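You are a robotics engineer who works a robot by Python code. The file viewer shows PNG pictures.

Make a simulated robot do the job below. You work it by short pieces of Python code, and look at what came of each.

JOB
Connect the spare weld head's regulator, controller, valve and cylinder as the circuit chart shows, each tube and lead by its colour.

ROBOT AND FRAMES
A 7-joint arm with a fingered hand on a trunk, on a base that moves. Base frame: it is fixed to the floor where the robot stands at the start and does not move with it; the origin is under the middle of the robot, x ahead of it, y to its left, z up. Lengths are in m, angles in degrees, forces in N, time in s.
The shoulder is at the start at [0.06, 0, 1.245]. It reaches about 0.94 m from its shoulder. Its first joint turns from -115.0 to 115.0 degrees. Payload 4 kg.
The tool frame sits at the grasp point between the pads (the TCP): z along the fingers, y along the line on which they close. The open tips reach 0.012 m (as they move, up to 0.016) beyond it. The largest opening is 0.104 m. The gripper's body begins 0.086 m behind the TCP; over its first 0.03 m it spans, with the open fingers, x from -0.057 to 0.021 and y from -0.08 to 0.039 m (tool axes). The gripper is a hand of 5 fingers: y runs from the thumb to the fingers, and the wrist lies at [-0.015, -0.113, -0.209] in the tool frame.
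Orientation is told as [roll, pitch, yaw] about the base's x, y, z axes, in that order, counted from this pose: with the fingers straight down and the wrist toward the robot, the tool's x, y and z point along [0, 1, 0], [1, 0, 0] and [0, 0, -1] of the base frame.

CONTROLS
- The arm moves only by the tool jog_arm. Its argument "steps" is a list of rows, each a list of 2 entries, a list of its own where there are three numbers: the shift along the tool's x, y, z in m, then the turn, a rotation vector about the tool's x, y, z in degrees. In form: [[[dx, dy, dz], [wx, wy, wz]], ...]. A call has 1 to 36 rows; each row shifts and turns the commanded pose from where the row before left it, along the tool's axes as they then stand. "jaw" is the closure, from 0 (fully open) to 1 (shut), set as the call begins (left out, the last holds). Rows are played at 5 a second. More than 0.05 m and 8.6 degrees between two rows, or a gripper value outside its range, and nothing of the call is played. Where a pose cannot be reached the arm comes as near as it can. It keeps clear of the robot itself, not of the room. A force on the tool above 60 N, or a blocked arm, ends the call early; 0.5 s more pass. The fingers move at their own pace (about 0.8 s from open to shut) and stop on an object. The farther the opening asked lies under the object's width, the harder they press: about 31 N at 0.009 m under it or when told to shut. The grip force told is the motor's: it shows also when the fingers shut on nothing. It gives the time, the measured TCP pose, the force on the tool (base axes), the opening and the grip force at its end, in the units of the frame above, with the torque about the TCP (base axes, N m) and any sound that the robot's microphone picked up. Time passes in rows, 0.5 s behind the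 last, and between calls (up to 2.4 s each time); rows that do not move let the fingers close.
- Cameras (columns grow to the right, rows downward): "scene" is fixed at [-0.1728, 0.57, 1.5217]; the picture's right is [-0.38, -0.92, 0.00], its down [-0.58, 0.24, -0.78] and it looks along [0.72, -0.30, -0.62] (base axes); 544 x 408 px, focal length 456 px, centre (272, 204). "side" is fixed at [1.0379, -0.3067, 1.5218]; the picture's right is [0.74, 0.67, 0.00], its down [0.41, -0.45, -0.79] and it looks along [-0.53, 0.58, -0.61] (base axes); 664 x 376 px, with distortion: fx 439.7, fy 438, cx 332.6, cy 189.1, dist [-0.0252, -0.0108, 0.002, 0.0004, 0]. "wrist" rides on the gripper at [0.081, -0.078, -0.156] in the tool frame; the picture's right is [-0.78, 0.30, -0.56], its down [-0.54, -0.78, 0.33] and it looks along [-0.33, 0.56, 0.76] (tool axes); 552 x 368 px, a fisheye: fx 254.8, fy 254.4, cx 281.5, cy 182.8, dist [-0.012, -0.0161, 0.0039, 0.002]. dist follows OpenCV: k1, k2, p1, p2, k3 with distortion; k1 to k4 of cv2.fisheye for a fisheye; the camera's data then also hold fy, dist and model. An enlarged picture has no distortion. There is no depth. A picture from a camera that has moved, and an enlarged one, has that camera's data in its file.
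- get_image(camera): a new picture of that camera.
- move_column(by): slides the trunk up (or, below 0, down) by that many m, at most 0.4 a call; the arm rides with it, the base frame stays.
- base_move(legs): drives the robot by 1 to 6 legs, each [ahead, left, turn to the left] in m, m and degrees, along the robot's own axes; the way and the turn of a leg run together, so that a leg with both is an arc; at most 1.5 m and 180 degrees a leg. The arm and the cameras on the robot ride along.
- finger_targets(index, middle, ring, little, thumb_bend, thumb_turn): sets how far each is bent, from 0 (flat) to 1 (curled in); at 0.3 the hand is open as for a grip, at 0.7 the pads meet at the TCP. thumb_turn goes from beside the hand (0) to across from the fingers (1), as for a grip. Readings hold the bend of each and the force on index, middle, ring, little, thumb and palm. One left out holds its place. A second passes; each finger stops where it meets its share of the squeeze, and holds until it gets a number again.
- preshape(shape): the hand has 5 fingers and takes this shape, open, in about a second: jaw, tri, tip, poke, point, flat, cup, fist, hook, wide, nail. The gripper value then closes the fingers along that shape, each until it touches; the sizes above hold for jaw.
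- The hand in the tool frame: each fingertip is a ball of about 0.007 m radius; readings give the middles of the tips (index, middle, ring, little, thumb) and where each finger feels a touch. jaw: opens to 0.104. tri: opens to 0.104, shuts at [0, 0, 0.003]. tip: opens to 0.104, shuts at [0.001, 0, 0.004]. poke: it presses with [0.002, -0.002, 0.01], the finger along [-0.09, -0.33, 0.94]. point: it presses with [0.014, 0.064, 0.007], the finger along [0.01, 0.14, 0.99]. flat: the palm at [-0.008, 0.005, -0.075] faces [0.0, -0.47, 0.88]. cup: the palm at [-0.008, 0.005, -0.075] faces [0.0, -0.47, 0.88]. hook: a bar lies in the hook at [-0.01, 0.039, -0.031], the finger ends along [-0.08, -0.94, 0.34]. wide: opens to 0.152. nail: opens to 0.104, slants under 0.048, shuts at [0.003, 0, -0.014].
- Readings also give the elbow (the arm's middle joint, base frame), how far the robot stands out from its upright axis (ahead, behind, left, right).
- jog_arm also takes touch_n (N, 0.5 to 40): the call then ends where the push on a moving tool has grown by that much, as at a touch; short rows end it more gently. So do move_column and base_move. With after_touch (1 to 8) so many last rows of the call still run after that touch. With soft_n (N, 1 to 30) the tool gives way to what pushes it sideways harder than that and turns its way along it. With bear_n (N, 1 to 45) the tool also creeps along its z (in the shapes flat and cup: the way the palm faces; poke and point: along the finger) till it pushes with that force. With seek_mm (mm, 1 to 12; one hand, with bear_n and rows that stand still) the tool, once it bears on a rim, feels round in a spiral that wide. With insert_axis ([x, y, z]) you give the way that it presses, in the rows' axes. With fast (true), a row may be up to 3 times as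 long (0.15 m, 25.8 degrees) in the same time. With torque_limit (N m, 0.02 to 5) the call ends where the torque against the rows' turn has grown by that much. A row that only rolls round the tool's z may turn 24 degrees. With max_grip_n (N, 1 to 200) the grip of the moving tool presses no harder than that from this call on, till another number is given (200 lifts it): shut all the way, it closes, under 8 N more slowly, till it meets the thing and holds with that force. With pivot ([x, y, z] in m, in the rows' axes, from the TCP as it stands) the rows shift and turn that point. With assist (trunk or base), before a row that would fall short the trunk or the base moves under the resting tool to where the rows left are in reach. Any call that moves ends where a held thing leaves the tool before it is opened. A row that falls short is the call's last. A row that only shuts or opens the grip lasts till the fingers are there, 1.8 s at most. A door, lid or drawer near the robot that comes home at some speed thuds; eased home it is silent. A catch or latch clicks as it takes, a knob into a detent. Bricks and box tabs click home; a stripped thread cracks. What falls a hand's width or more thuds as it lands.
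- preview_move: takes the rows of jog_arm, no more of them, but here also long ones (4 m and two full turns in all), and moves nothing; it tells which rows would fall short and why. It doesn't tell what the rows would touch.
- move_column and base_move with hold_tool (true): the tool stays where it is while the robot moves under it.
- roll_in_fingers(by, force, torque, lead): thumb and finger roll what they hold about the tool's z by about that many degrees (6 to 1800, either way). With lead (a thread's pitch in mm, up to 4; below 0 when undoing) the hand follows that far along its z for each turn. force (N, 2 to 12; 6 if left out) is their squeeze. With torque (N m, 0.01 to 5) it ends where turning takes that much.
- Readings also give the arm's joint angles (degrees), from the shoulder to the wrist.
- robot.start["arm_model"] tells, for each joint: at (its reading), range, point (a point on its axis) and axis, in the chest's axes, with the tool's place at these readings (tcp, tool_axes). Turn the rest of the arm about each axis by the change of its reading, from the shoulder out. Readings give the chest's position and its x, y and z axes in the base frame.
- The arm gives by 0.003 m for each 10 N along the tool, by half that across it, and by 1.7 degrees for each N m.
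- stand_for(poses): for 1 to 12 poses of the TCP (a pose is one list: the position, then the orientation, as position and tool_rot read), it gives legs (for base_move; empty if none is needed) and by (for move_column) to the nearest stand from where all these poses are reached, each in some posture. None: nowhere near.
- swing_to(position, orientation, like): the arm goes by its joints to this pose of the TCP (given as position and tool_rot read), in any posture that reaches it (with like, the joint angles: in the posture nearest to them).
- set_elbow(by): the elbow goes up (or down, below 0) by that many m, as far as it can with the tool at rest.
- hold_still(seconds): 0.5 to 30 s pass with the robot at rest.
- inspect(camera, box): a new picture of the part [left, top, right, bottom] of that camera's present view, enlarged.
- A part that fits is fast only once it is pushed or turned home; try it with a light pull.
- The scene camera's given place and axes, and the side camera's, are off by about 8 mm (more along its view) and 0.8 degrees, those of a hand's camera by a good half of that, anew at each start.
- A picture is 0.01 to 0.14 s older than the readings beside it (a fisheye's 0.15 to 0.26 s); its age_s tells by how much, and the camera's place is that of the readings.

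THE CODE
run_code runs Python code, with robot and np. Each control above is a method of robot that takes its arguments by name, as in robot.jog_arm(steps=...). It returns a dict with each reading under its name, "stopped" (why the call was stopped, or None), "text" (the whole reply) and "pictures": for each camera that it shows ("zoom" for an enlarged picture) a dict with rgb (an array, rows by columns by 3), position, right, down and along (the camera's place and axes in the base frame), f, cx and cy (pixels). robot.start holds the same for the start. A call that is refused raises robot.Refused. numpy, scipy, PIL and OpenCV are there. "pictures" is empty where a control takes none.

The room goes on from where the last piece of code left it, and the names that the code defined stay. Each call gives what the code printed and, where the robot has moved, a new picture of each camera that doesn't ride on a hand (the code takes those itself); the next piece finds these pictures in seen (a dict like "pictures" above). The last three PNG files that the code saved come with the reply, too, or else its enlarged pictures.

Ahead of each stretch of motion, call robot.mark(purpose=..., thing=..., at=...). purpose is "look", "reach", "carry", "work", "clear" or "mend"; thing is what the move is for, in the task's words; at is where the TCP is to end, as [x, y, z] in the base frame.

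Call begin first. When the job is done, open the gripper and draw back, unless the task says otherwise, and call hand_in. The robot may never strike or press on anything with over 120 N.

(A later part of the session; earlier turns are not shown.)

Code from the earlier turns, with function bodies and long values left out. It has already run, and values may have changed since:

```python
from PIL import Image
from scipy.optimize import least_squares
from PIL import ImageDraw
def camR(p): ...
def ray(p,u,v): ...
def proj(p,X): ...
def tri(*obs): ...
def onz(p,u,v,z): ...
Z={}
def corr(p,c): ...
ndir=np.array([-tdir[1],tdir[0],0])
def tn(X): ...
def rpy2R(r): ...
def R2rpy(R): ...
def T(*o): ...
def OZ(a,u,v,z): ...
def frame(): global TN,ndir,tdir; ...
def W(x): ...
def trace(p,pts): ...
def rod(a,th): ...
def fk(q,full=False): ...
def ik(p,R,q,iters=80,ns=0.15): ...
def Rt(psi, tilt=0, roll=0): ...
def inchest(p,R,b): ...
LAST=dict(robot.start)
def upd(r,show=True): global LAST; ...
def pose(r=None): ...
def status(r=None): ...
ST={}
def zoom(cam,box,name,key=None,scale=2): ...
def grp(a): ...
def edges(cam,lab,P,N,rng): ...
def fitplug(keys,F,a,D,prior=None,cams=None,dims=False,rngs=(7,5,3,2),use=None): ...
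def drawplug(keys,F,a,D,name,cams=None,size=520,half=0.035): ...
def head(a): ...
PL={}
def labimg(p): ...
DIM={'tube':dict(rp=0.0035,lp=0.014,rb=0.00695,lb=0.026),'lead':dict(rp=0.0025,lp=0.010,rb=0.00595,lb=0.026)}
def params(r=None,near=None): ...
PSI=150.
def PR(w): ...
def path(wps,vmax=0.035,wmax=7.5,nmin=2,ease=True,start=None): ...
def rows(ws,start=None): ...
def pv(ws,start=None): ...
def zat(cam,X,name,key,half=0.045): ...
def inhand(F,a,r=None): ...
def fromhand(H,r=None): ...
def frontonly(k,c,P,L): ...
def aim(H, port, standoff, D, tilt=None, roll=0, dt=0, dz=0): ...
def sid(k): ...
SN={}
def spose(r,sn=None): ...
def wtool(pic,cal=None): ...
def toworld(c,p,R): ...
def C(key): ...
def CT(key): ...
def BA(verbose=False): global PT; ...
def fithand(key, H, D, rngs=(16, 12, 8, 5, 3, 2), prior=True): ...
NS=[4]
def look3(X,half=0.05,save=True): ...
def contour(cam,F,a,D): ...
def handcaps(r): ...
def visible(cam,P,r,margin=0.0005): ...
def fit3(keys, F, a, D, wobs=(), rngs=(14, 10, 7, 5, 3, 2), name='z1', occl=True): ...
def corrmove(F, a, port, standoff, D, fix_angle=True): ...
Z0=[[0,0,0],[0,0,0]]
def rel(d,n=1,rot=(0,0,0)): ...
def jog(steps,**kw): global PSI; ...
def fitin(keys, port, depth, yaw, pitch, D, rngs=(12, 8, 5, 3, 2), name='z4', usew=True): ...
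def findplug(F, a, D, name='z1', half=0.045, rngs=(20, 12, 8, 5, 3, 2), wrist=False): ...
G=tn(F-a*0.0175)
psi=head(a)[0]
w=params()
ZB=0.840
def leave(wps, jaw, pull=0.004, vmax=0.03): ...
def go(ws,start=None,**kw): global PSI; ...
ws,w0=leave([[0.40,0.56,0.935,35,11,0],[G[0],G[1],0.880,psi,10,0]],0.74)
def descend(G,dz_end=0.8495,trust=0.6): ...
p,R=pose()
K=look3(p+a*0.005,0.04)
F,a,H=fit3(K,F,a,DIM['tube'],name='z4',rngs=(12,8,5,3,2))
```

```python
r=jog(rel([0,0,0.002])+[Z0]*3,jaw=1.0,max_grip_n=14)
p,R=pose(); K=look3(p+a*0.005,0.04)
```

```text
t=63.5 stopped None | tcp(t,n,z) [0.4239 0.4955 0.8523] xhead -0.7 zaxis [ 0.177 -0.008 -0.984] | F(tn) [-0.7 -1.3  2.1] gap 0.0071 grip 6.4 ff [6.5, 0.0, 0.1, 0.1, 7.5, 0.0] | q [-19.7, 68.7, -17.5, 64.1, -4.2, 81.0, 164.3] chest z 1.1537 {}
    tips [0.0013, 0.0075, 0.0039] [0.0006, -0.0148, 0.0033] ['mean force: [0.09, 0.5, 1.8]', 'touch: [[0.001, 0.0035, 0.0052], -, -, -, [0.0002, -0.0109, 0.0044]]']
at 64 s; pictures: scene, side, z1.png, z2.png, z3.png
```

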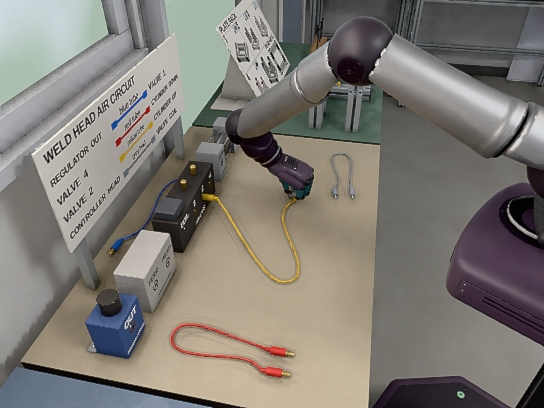

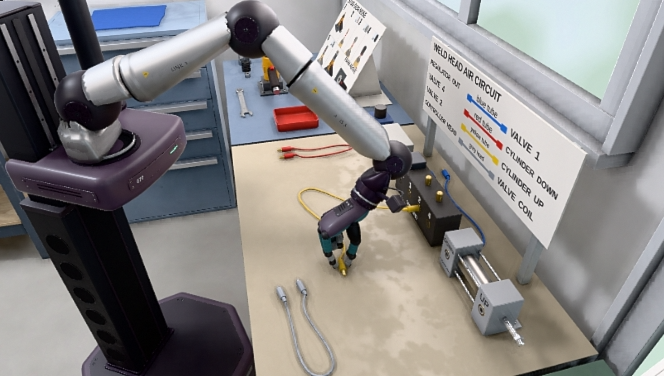

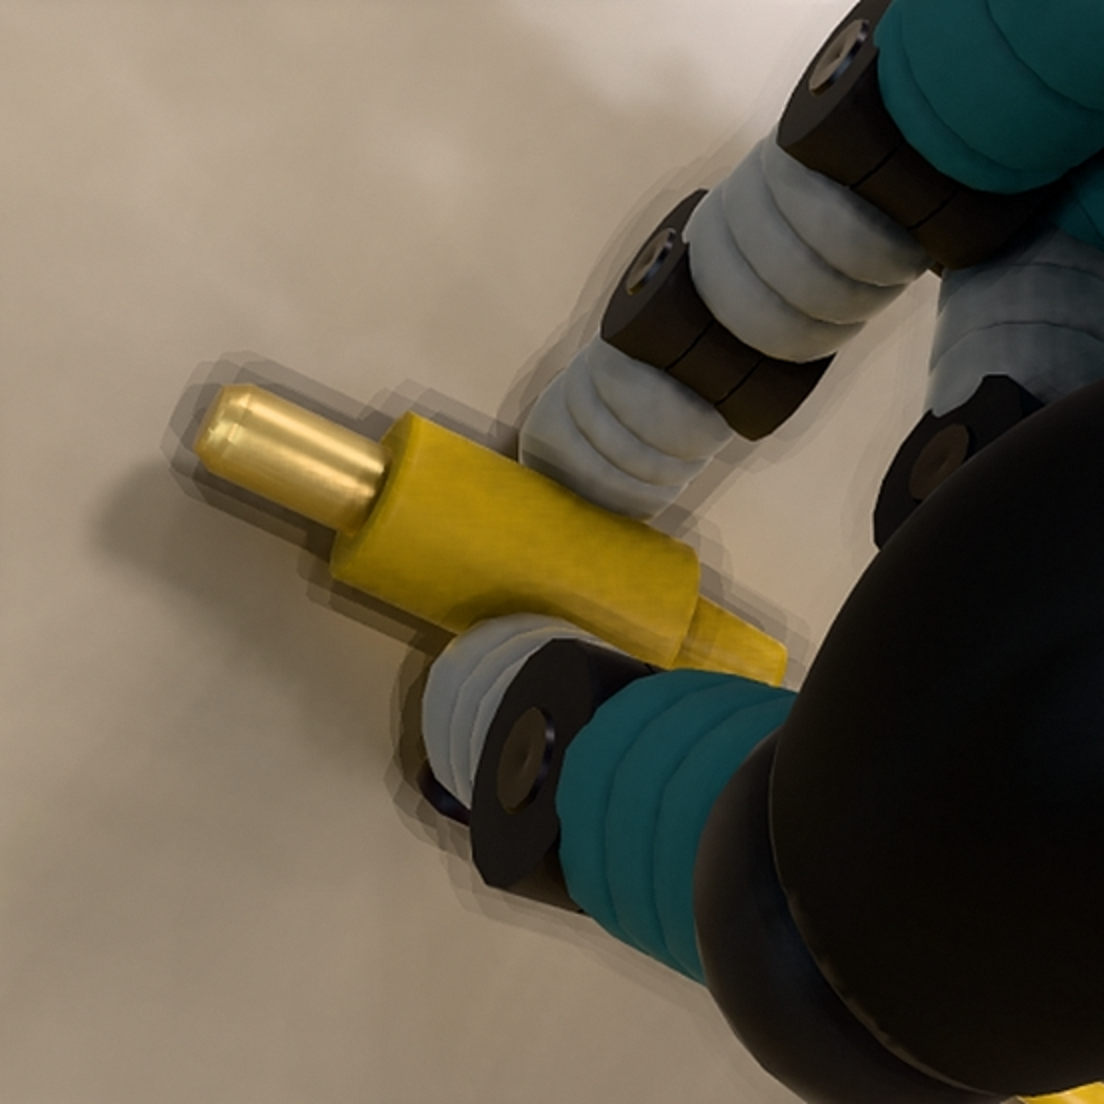

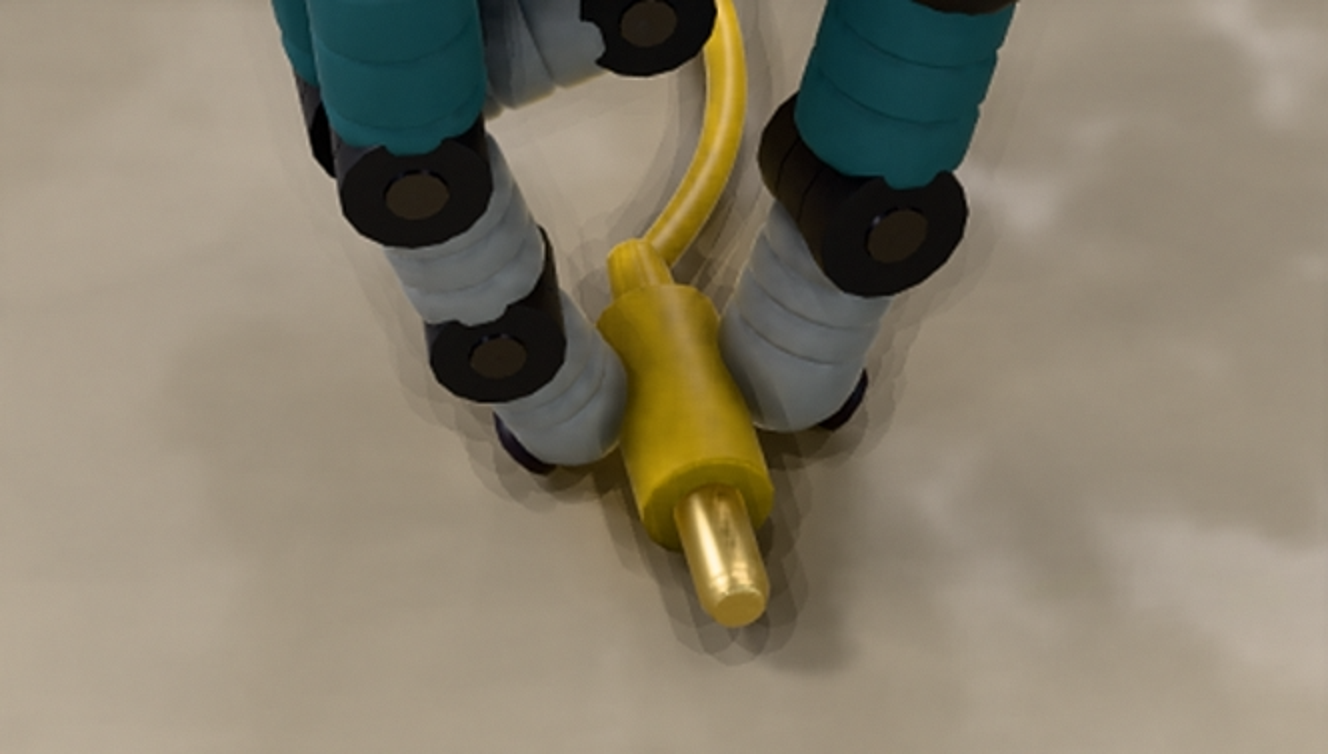

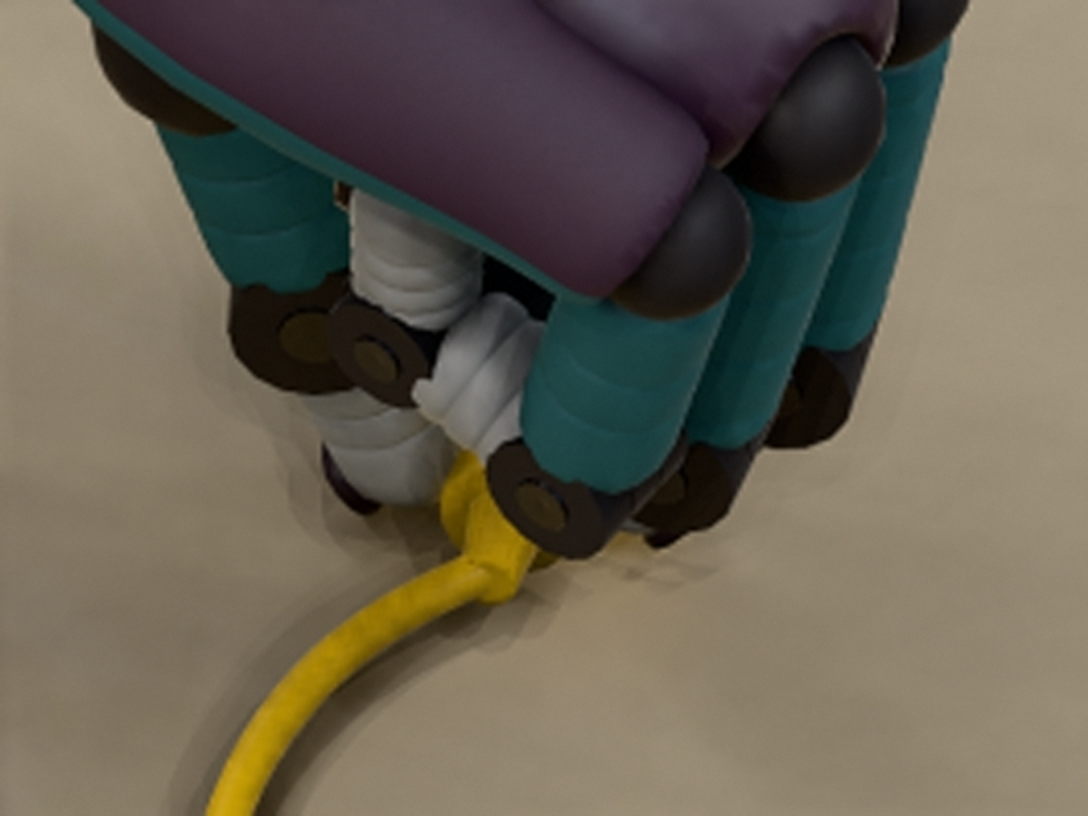

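```python
def guessH(back,tilt,drop=0.003):
    ft=np.array(LAST['fingertips']); mid=(ft[0]+ft[4])/2+[0,0.0005,0]; t_=np.radians(tilt); a=np.array([np.cos(t_),0,np.sin(t_)])
    return mid+a*back+np.array([-np.sin(t_),0,np.cos(t_)])*drop,a
H=guessH(0.017,10); print(H)
tg=aim(H,'UP',0.02,DIM['tube']); print(tg)
w=params()
ws=path([[w[0]+0.008,w[1]+0.004,0.885,4,10,0],[0.56,0.575,0.905,60,10,0],tg],vmax=0.03); pv(np.r_[ws,[tg+[0,0.035,0,0,0,0]]])
robot.mark(purpose='carry',thing='yellow tube to cylinder UP',at=W(aim(H,'UP',-0.009,DIM['tube'])[:3]).round(3).tolist())
r=go(ws)
K=look3(PT['UP']-ndir*0.03,0.045)
F,a,H=fit3(K,*fromhand(guessH(0.017,10)),DIM['tube'],name='z4',rngs=(25,18,12,8,5,3,2)); print(tn(PT['UP']))
```

```text
(array([ 0.0172, -0.0032,  0.0095]), array([0.9848, 0.    , 0.1736]))
[ 0.6257  0.6477  0.8915 90.     10.      0.    ]
16 rows: every row is in reach
fingertips at the last pose, as now bent (base frame): [[0.91, 0.203, 0.887], [0.89, 0.193, 0.946], [0.877, 0.18, 0.949], [0.87, 0.17, 0.953], [0.891, 0.216, 0.888]]
t=67.1 stopped None | tcp(t,n,z) [0.6269 0.6458 0.8896] xhead 89.8 zaxis [-0.005  0.174 -0.985] | F(tn) [1.1 0.3 0.5] gap 0.0068 grip 6.1 ff [5.6, 0.0, 0.0, 0.0, 5.8, 0.0] | q [-0.7, 70.7, -6.2, 49.3, -35.2, 38.2, 87.4] chest z 1.1532 {}
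    err mm/deg [ 1.3 -1.9 -1.9 -0.2 -0.   0.3] tips [0.0013, 0.0075, 0.0039] [0.0028, -0.0151, 0.0028] [[0.002, 0.0038, 0.0048], None, None, None, [0.0024, -0.0098, 0.0044]]
F [0.6271 0.6649 0.883 ] tip [0.6301 0.6786 0.883 ] head/pitch (77.9, -0.0) | pose offset mm [-0.1  0.7  0.1] | H [0.017  0.0003 0.0098] [0.9636 0.2071 0.1693] grip at 0.0164 off [ 0.0008 -0.0007 -0.0036] [38, 0, 35]
[0.6225 0.7003 0.8851]
at 67 s; pictures: scene, side, z2.png, z3.png, z4.png
```

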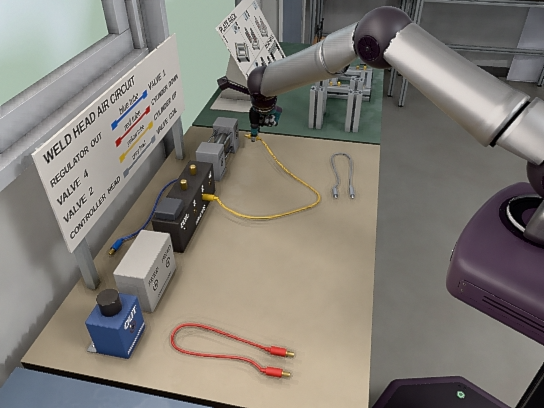

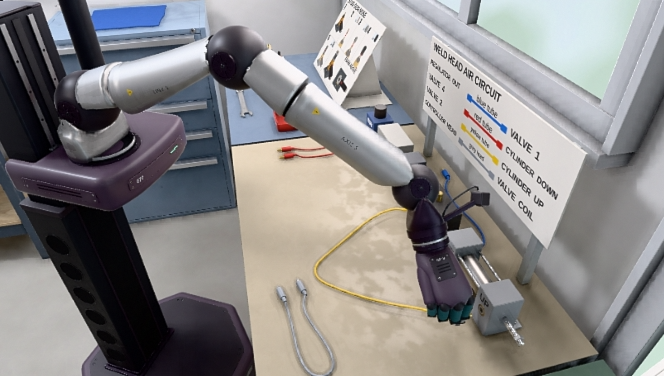

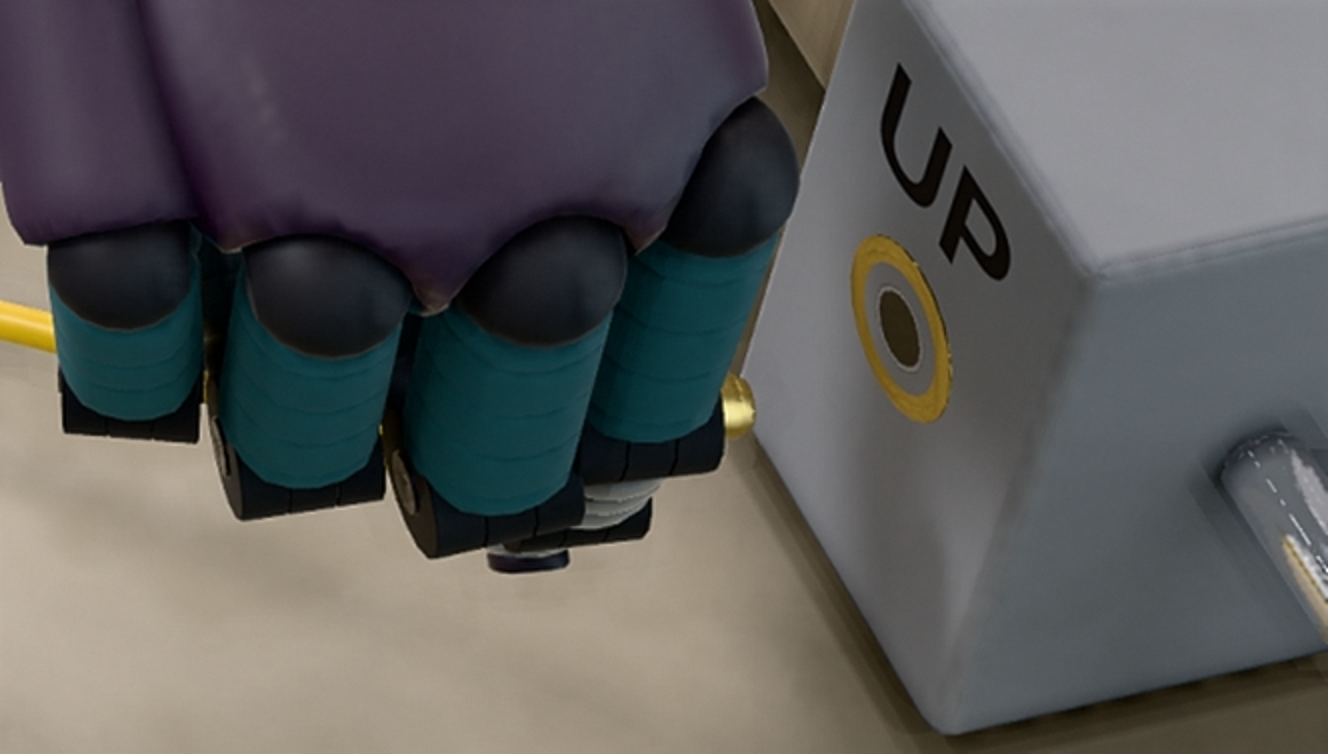

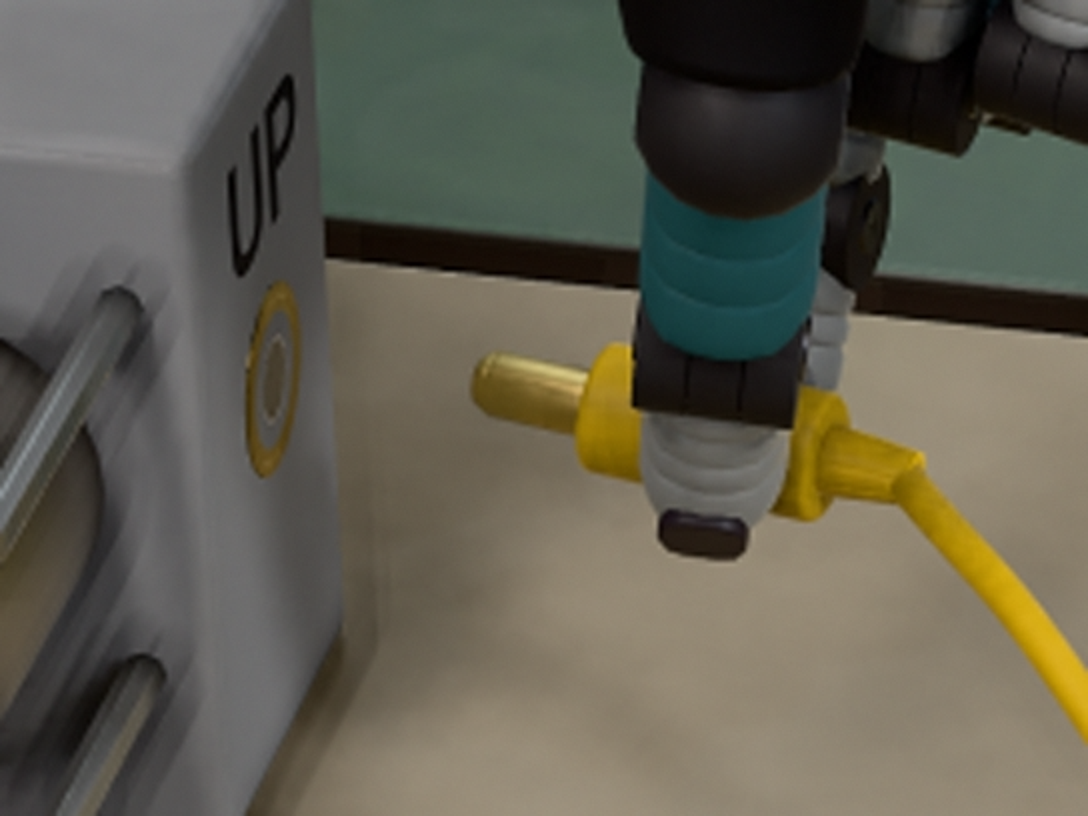

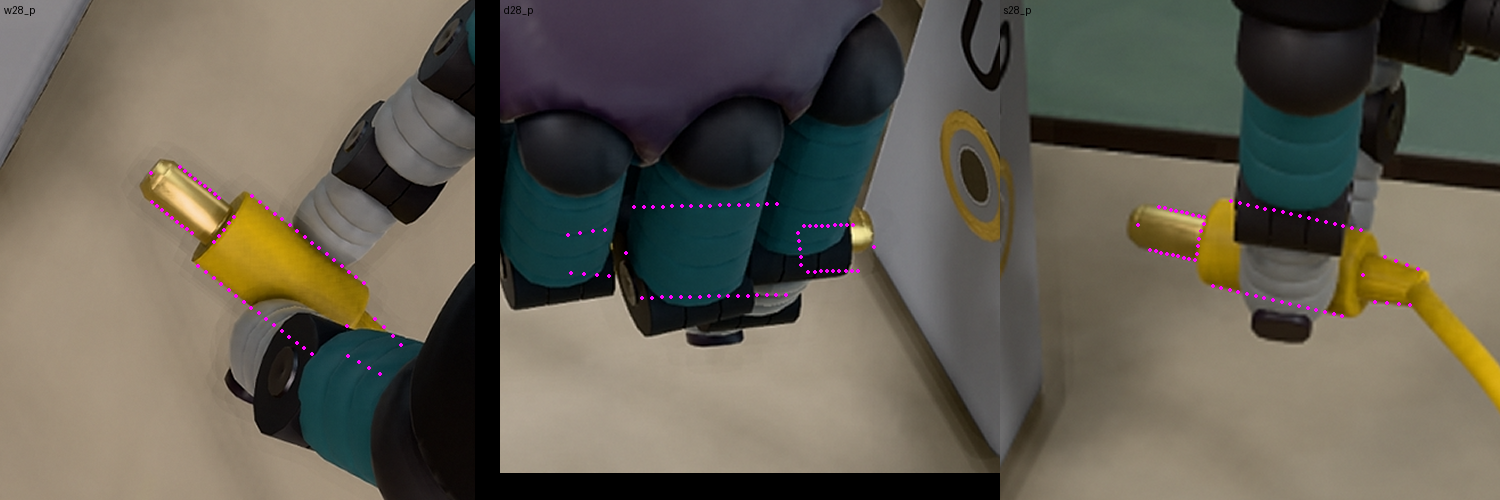

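```python
def fit3(keys,F,a,D,wobs=(),tipobs=(),rngs=(14,10,7,5,3,2),name='z1',occl=True):
    F=np.array(F,float);a=np.array(a,float)/np.linalg.norm(a); labs=[labimg(Z[k]) for k in keys]; st=ST[keys[0]]; sn=np.zeros(6)
    ft=np.array(st['fingertips']); mid=(ft[0]+ft[4])/2
    def cams(sn): return [toworld(wtool(Z[k]),*spose(st,sn)) if k[0]=='w' else C(k) for k in keys]
    for rng in rngs:
        E=[]
        for c,l in zip(cams(sn),labs):
            P,N,L=contour(c,F,a,D); e,n,g=edges(c,l,P,N,rng); w=np.clip(g/6,0,1)
            if occl: w=w*visible(c,P,st)
            E.append((e,n,w))
        b1=np.cross(a,[0,0,1.]); b1/=np.linalg.norm(b1); b2=np.cross(a,b1)
        def un(x):
            aa=a+b1*x[3]+b2*x[4]; return F+x[:3],aa/np.linalg.norm(aa),np.r_[sn[:3]+x[5:8],0,0,0]
        def res(x):
            FF,aa,s_=un(x); r=[]; cs=cams(s_)
            for c,(e,n,w) in zip(cs,E): r+=list(((proj(c,contour(c,FF,aa,D)[0])-e)*n).sum(1)*w/max(1.0,rng/2.5))
            for nme,u,v in wobs: r+=list((proj(cs[0],PT[nme])-np.array([u,v])/2)/2.0)
            for i,u,v in tipobs: r+=list((proj(cs[i],FF+aa*(D['lp']-0.001))-np.array([u,v])/2)/[6,3])*8
            return np.r_[r,s_[:3]/0.0015]
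        s=least_squares(res,np.zeros(8),loss='cauchy',x_scale=[1e-3]*3+[.02]*2+[1e-3]*3); F,a,sn=un(s.x)
    SN[st['time']]=sn
    p,R=spose(st); H=(R.T@(F-p),R.T@a); w=mid-H[0]
    print('F',tn(F),'tip',tn(F+a*D['lp']),'head/pitch',head(a),'| pose offset mm',(TN.T@sn[:3]*1000).round(1),'| H',H[0],H[1],'grip at %.4f'%(-w@H[1]),'off',w-H[1]*(w@H[1]),[int((e[2]>0.3).sum()) for e in E])
    if name: drawplug(keys,F,a,D,name,size=500,half=0.04)
    return F,a,H
F,a,H=fit3(K,F,a,DIM['tube'],tipobs=[(1,742,405)],name='z4',rngs=(12,8,5,3,2))
tg=corrmove(F,a,'UP',0.004,DIM['tube']); w=params(); print(tg-w)
```

```text
F [0.6247 0.6643 0.8846] tip [0.6276 0.678  0.8846] head/pitch (77.9, 0.2) | pose offset mm [-2.1 -0.2  0.4] | H [ 0.0175 -0.0002  0.0086] [0.9642 0.2068 0.1658] grip at 0.0165 off [ 0.0005 -0.0002 -0.0026] [38, 0, 36]
[ 0.0017  0.0184  0.0006 12.109  -0.1783  0.0184]
at 67 s; pictures: z4.png
```

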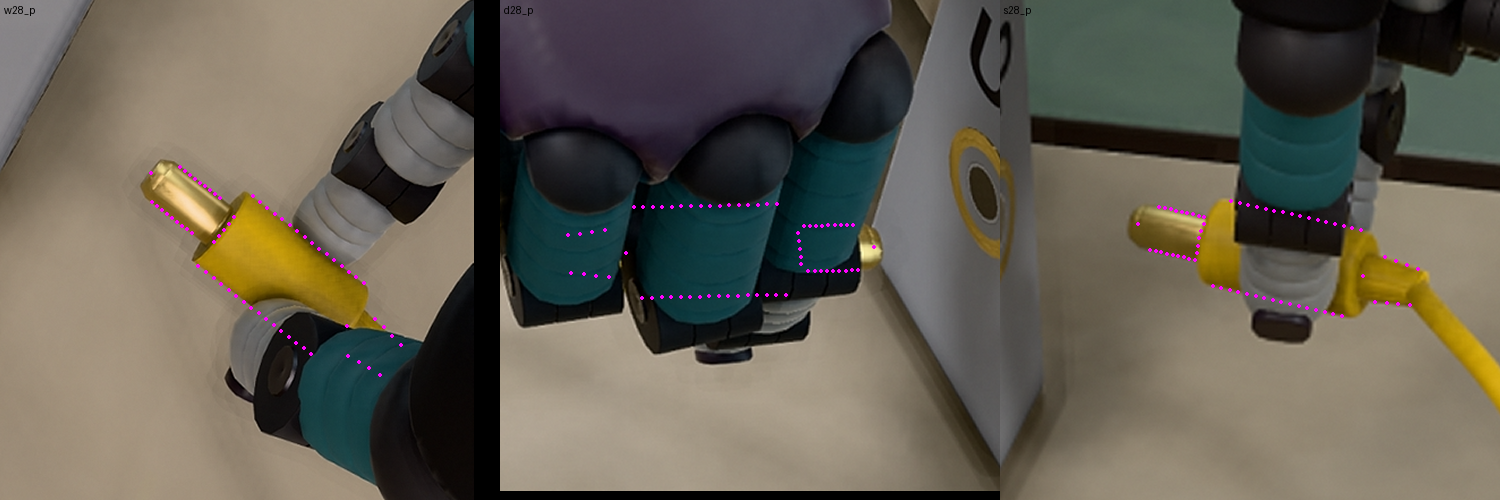

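```python
r=go(path([w+(tg-w)*[0.8,0.5,0.8,0.8,0.8,0.8],tg],vmax=0.015,wmax=6,ease=False))
K=look3(PT['UP']-ndir*0.02,0.04)
F,a,H=fit3(K,*fromhand(H),DIM['tube'],name='z4',rngs=(12,8,5,3,2))
```

```text
t=68.5 stopped None | tcp(t,n,z) [0.6291 0.6651 0.8909] xhead 102.3 zaxis [-0.04   0.158 -0.987] | F(tn) [ 0.4  0.4 -0.1] gap 0.0051 grip 6.7 ff [5.3, 0.0, 0.0, 0.1, 5.6, 0.1] | q [3.0, 71.5, -0.3, 47.0, -35.7, 33.3, 73.2] chest z 1.1531 {}
    err mm/deg [ 0.5  1.   0.7  0.4 -0.4 -0. ] tips [0.0021, 0.0081, 0.0048] [0.0007, -0.0144, 0.0032] [[0.002, 0.0037, 0.0058], None, None, None, [0.0012, -0.01, 0.0046]]
F [0.6245 0.6824 0.8825] tip [0.6234 0.6964 0.8821] head/pitch (94.5, -1.7) | pose offset mm [-0.5  0.2 -0.7] | H [ 0.0161 -0.0004  0.0105] [0.9724 0.1362 0.1895] grip at 0.0159 off [ 0.0008 -0.0006 -0.0035] [38, 0, 39]
at 68 s; pictures: scene, side, z2.png, z3.png, z4.png
```

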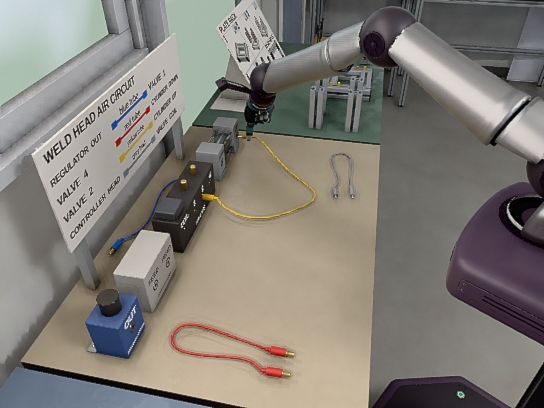

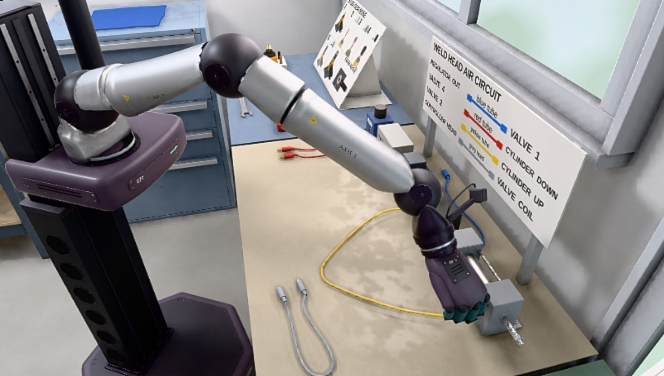

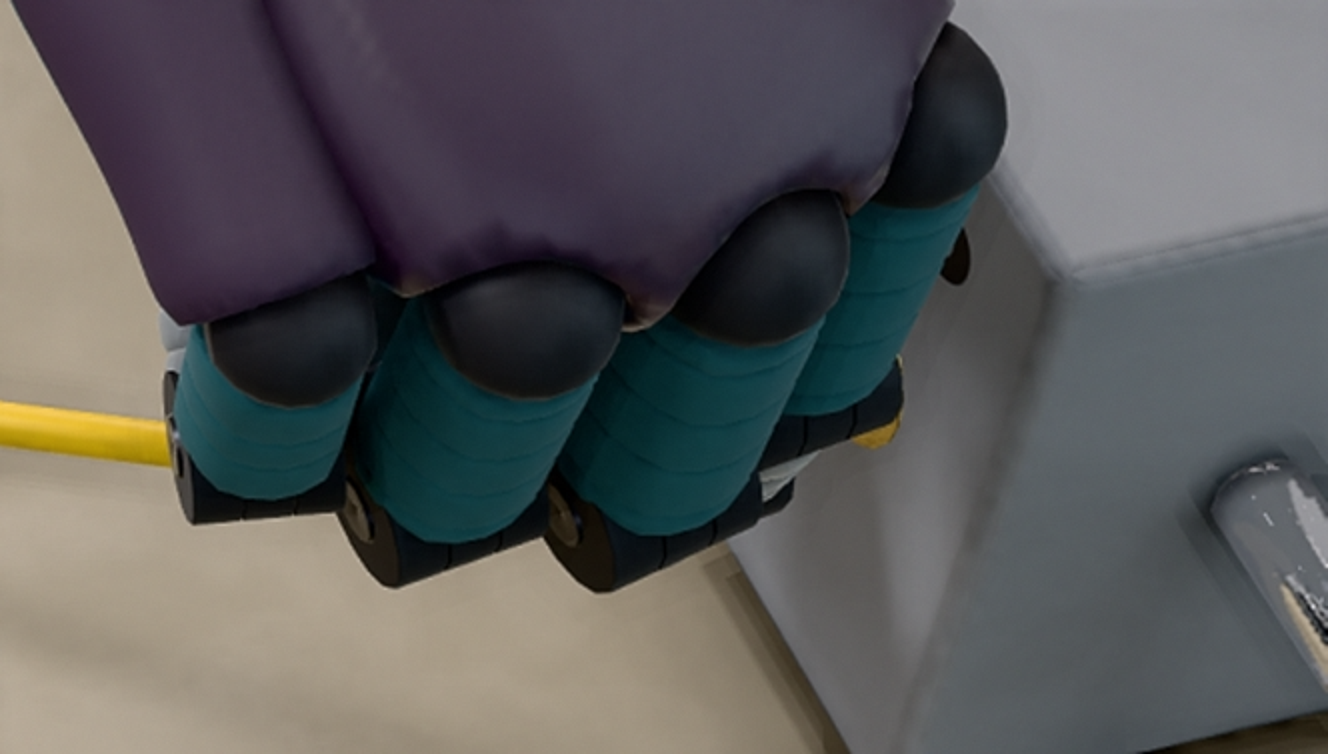

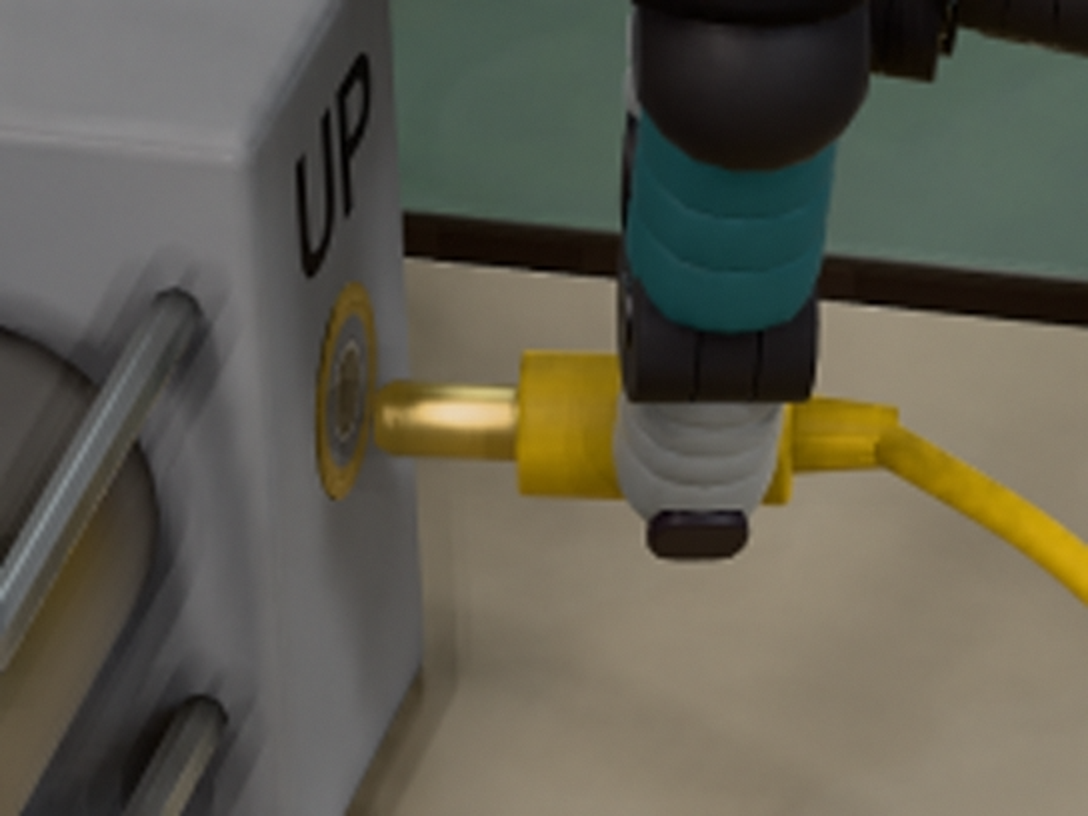

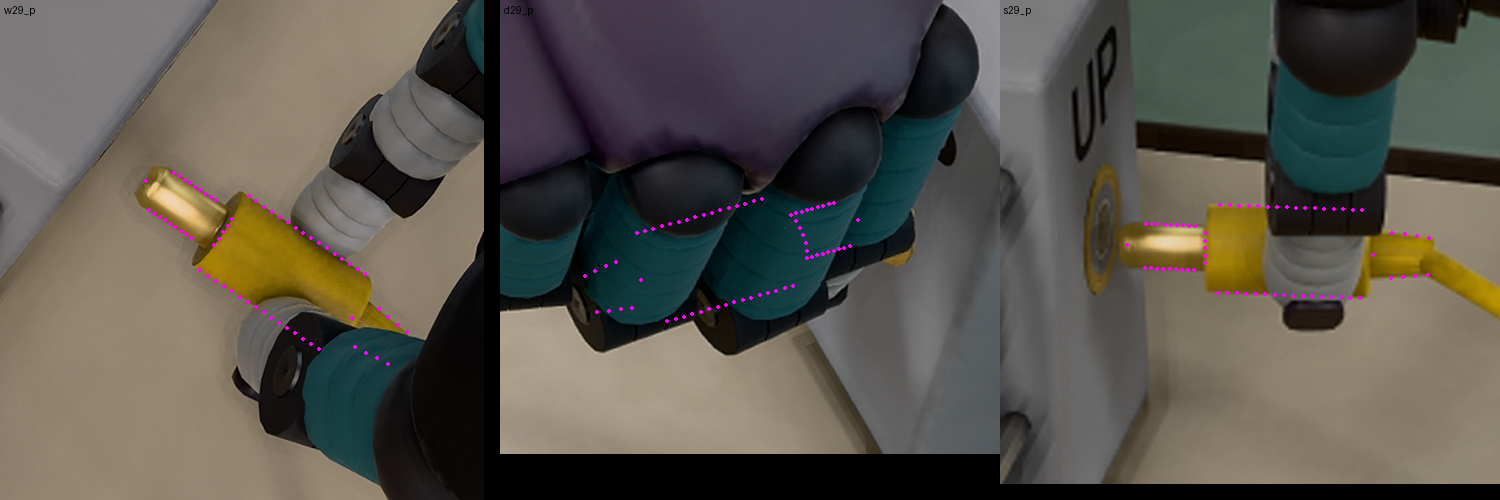

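```python
F2=F+W([-0.001,0,0.0006])
tg=corrmove(F2,a,'UP',0.003,DIM['tube']); tg[:3]+=0; 
p,R=spose(LAST); w=params(); print(tg-w)
ws=[tg,tg]+[tg+[0,0.002*i,0,0,0,0] for i in range(1,8)]
robot.mark(purpose='work',thing='yellow tube into cylinder UP',at=W(ws[-1][:3]).round(3).tolist())
r=go(np.array(ws),touch_n=4)
K=look3(PT['UP']-ndir*0.02,0.04)
```

```text
[-0.0024  0.0003  0.0016 -4.4949  1.6314 -0.29  ]
t=70.6 stopped stopped in row 8: the force on the tool changed by as much as was asked; the commanded pose now lies on the row's line, as far along as the tool got | tcp(t,n,z) [0.6267 0.6705 0.8917] xhead 97.5 zaxis [-0.022  0.193 -0.981] | F(tn) [ 1.  -2.6  0.3] gap 0.0053 grip 11.9 ff [10.2, 0.1, 0.1, 0.1, 10.3, 0.1] | q [0.9, 72.1, -3.3, 46.3, -35.0, 34.4, 79.8] chest z 1.1532 {}
    err mm/deg [-0.1 -8.9 -0.8 -0.4  0.2 -0.2] tips [0.0011, 0.0067, 0.0038] [-0.0002, -0.0153, 0.0026] [[0.0008, 0.003, 0.0065], None, None, None, [-0.0004, -0.0101, 0.0052]]
at 71 s; pictures: scene, side, z1.png, z2.png, z3.png
```

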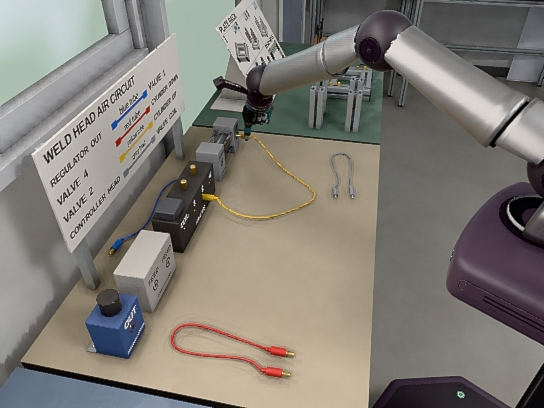

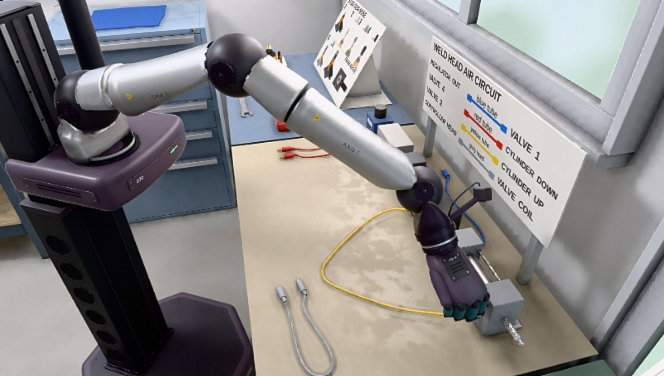

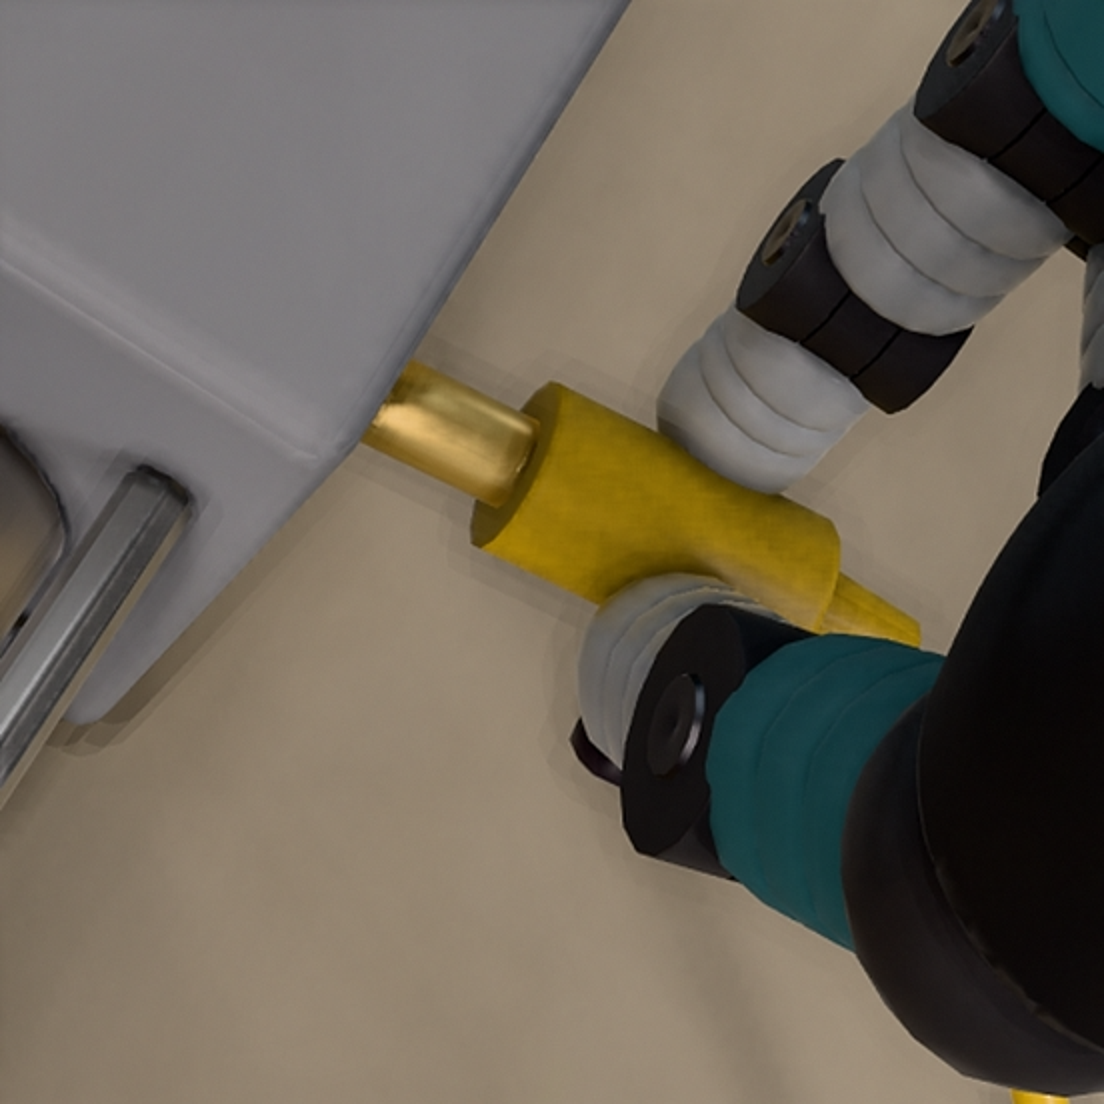

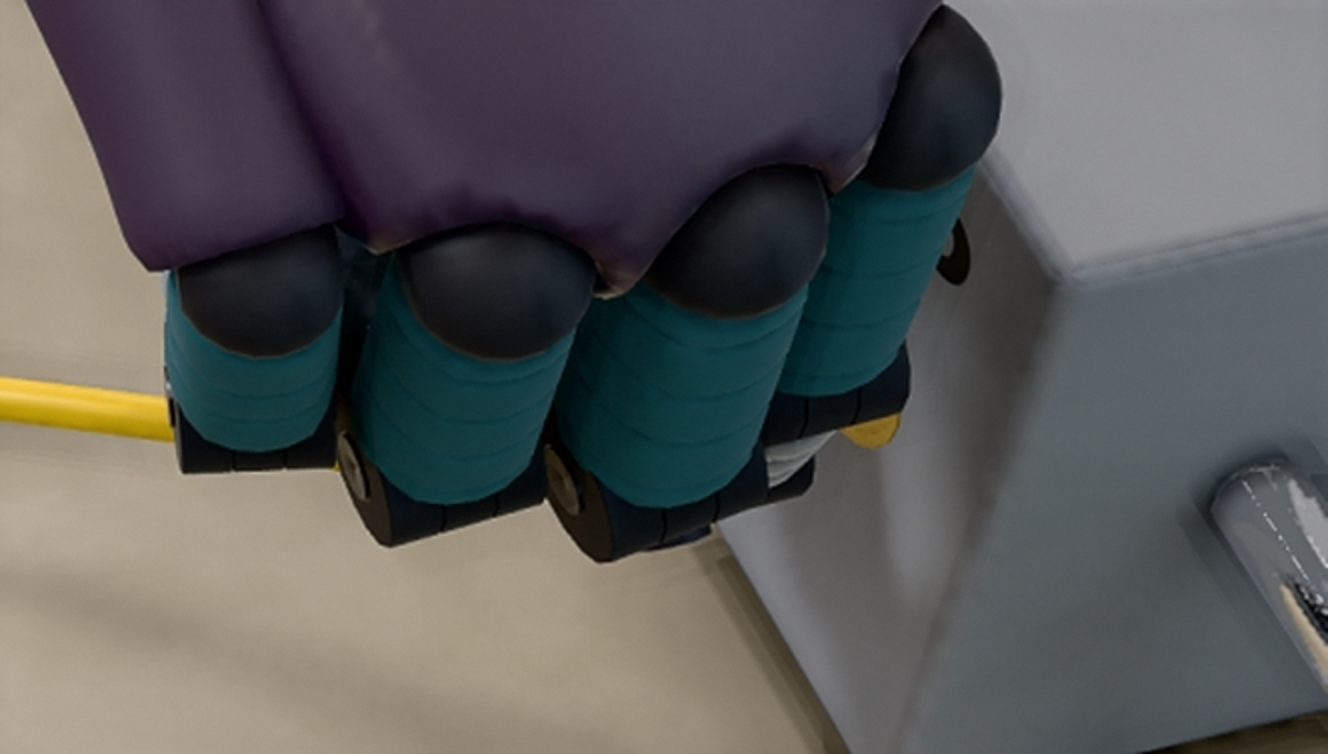

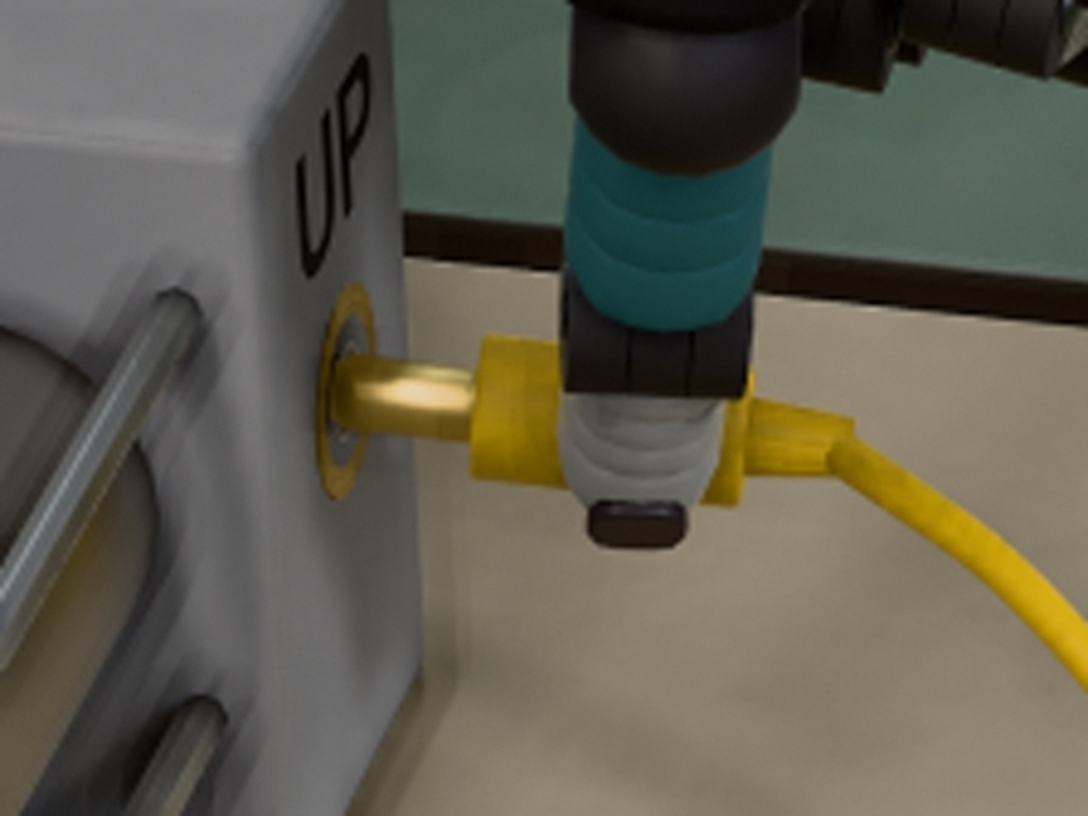

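```python
F,a,H=fit3(K,*fromhand(H),DIM['tube'],name='z4',rngs=(20,12,8,5,3,2)); print(tn(PT['UP']))
# tie-rod end on the UP block, seen before from two cameras and now from the wrist
print(T(('s_cyl',604,236),('w1_cyl',790,672)))
X=tri((C('s_cyl'),604/2,236/2),(C('w1_cyl'),790/2,672/2))[0]; print(proj(C(K[0]),X)*2,proj(C(K[2]),X)*2)
for key in K: 
    im=Image.fromarray(Z[key]['rgb']); im=im.resize((im.width*2,im.height*2),Image.BICUBIC); d=ImageDraw.Draw(im)
    c=C(key); t0=tn(PT['UP'])[0]
    for A_,B_ in (([t0-.024,.7003,.925],[t0+.024,.7003,.925]),([t0-.024,.7003,.925],[t0-.024,.76,.925]),([t0-.024,.7003,.925],[t0-.024,.7003,.84]),([t0+.024,.7003,.925],[t0+.024,.7003,.84]),([t0+.024,.7003,.925],[t0+.024,.76,.925])):
        d.line([tuple(proj(c,W(A_))*2),tuple(proj(c,W(B_))*2)],fill='red')
    u,v=proj(c,PT['UP'])*2; d.ellipse([u-4,v-4,u+4,v+4],outline='cyan')
    im.save({'w':'z1','d':'z2','s':'z3'}[key[0]]+'.png')
```

```text
F [0.6211 0.6868 0.8858] tip [0.6187 0.7005 0.8873] head/pitch (99.9, 6.3) | pose offset mm [ 0.1 -0.   0.3] | H [ 0.0154 -0.0035  0.0093] [ 0.9954 -0.0418  0.0859] grip at 0.0154 off [ 0.0004 -0.0014 -0.0048] [36, 0, 38]
[0.6225 0.7003 0.8851]
[0.5972 0.709  0.906 ]
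[150.7295 491.956 ] [171.6925 318.0397]
at 71 s; pictures: z1.png, z2.png, z3.png
```

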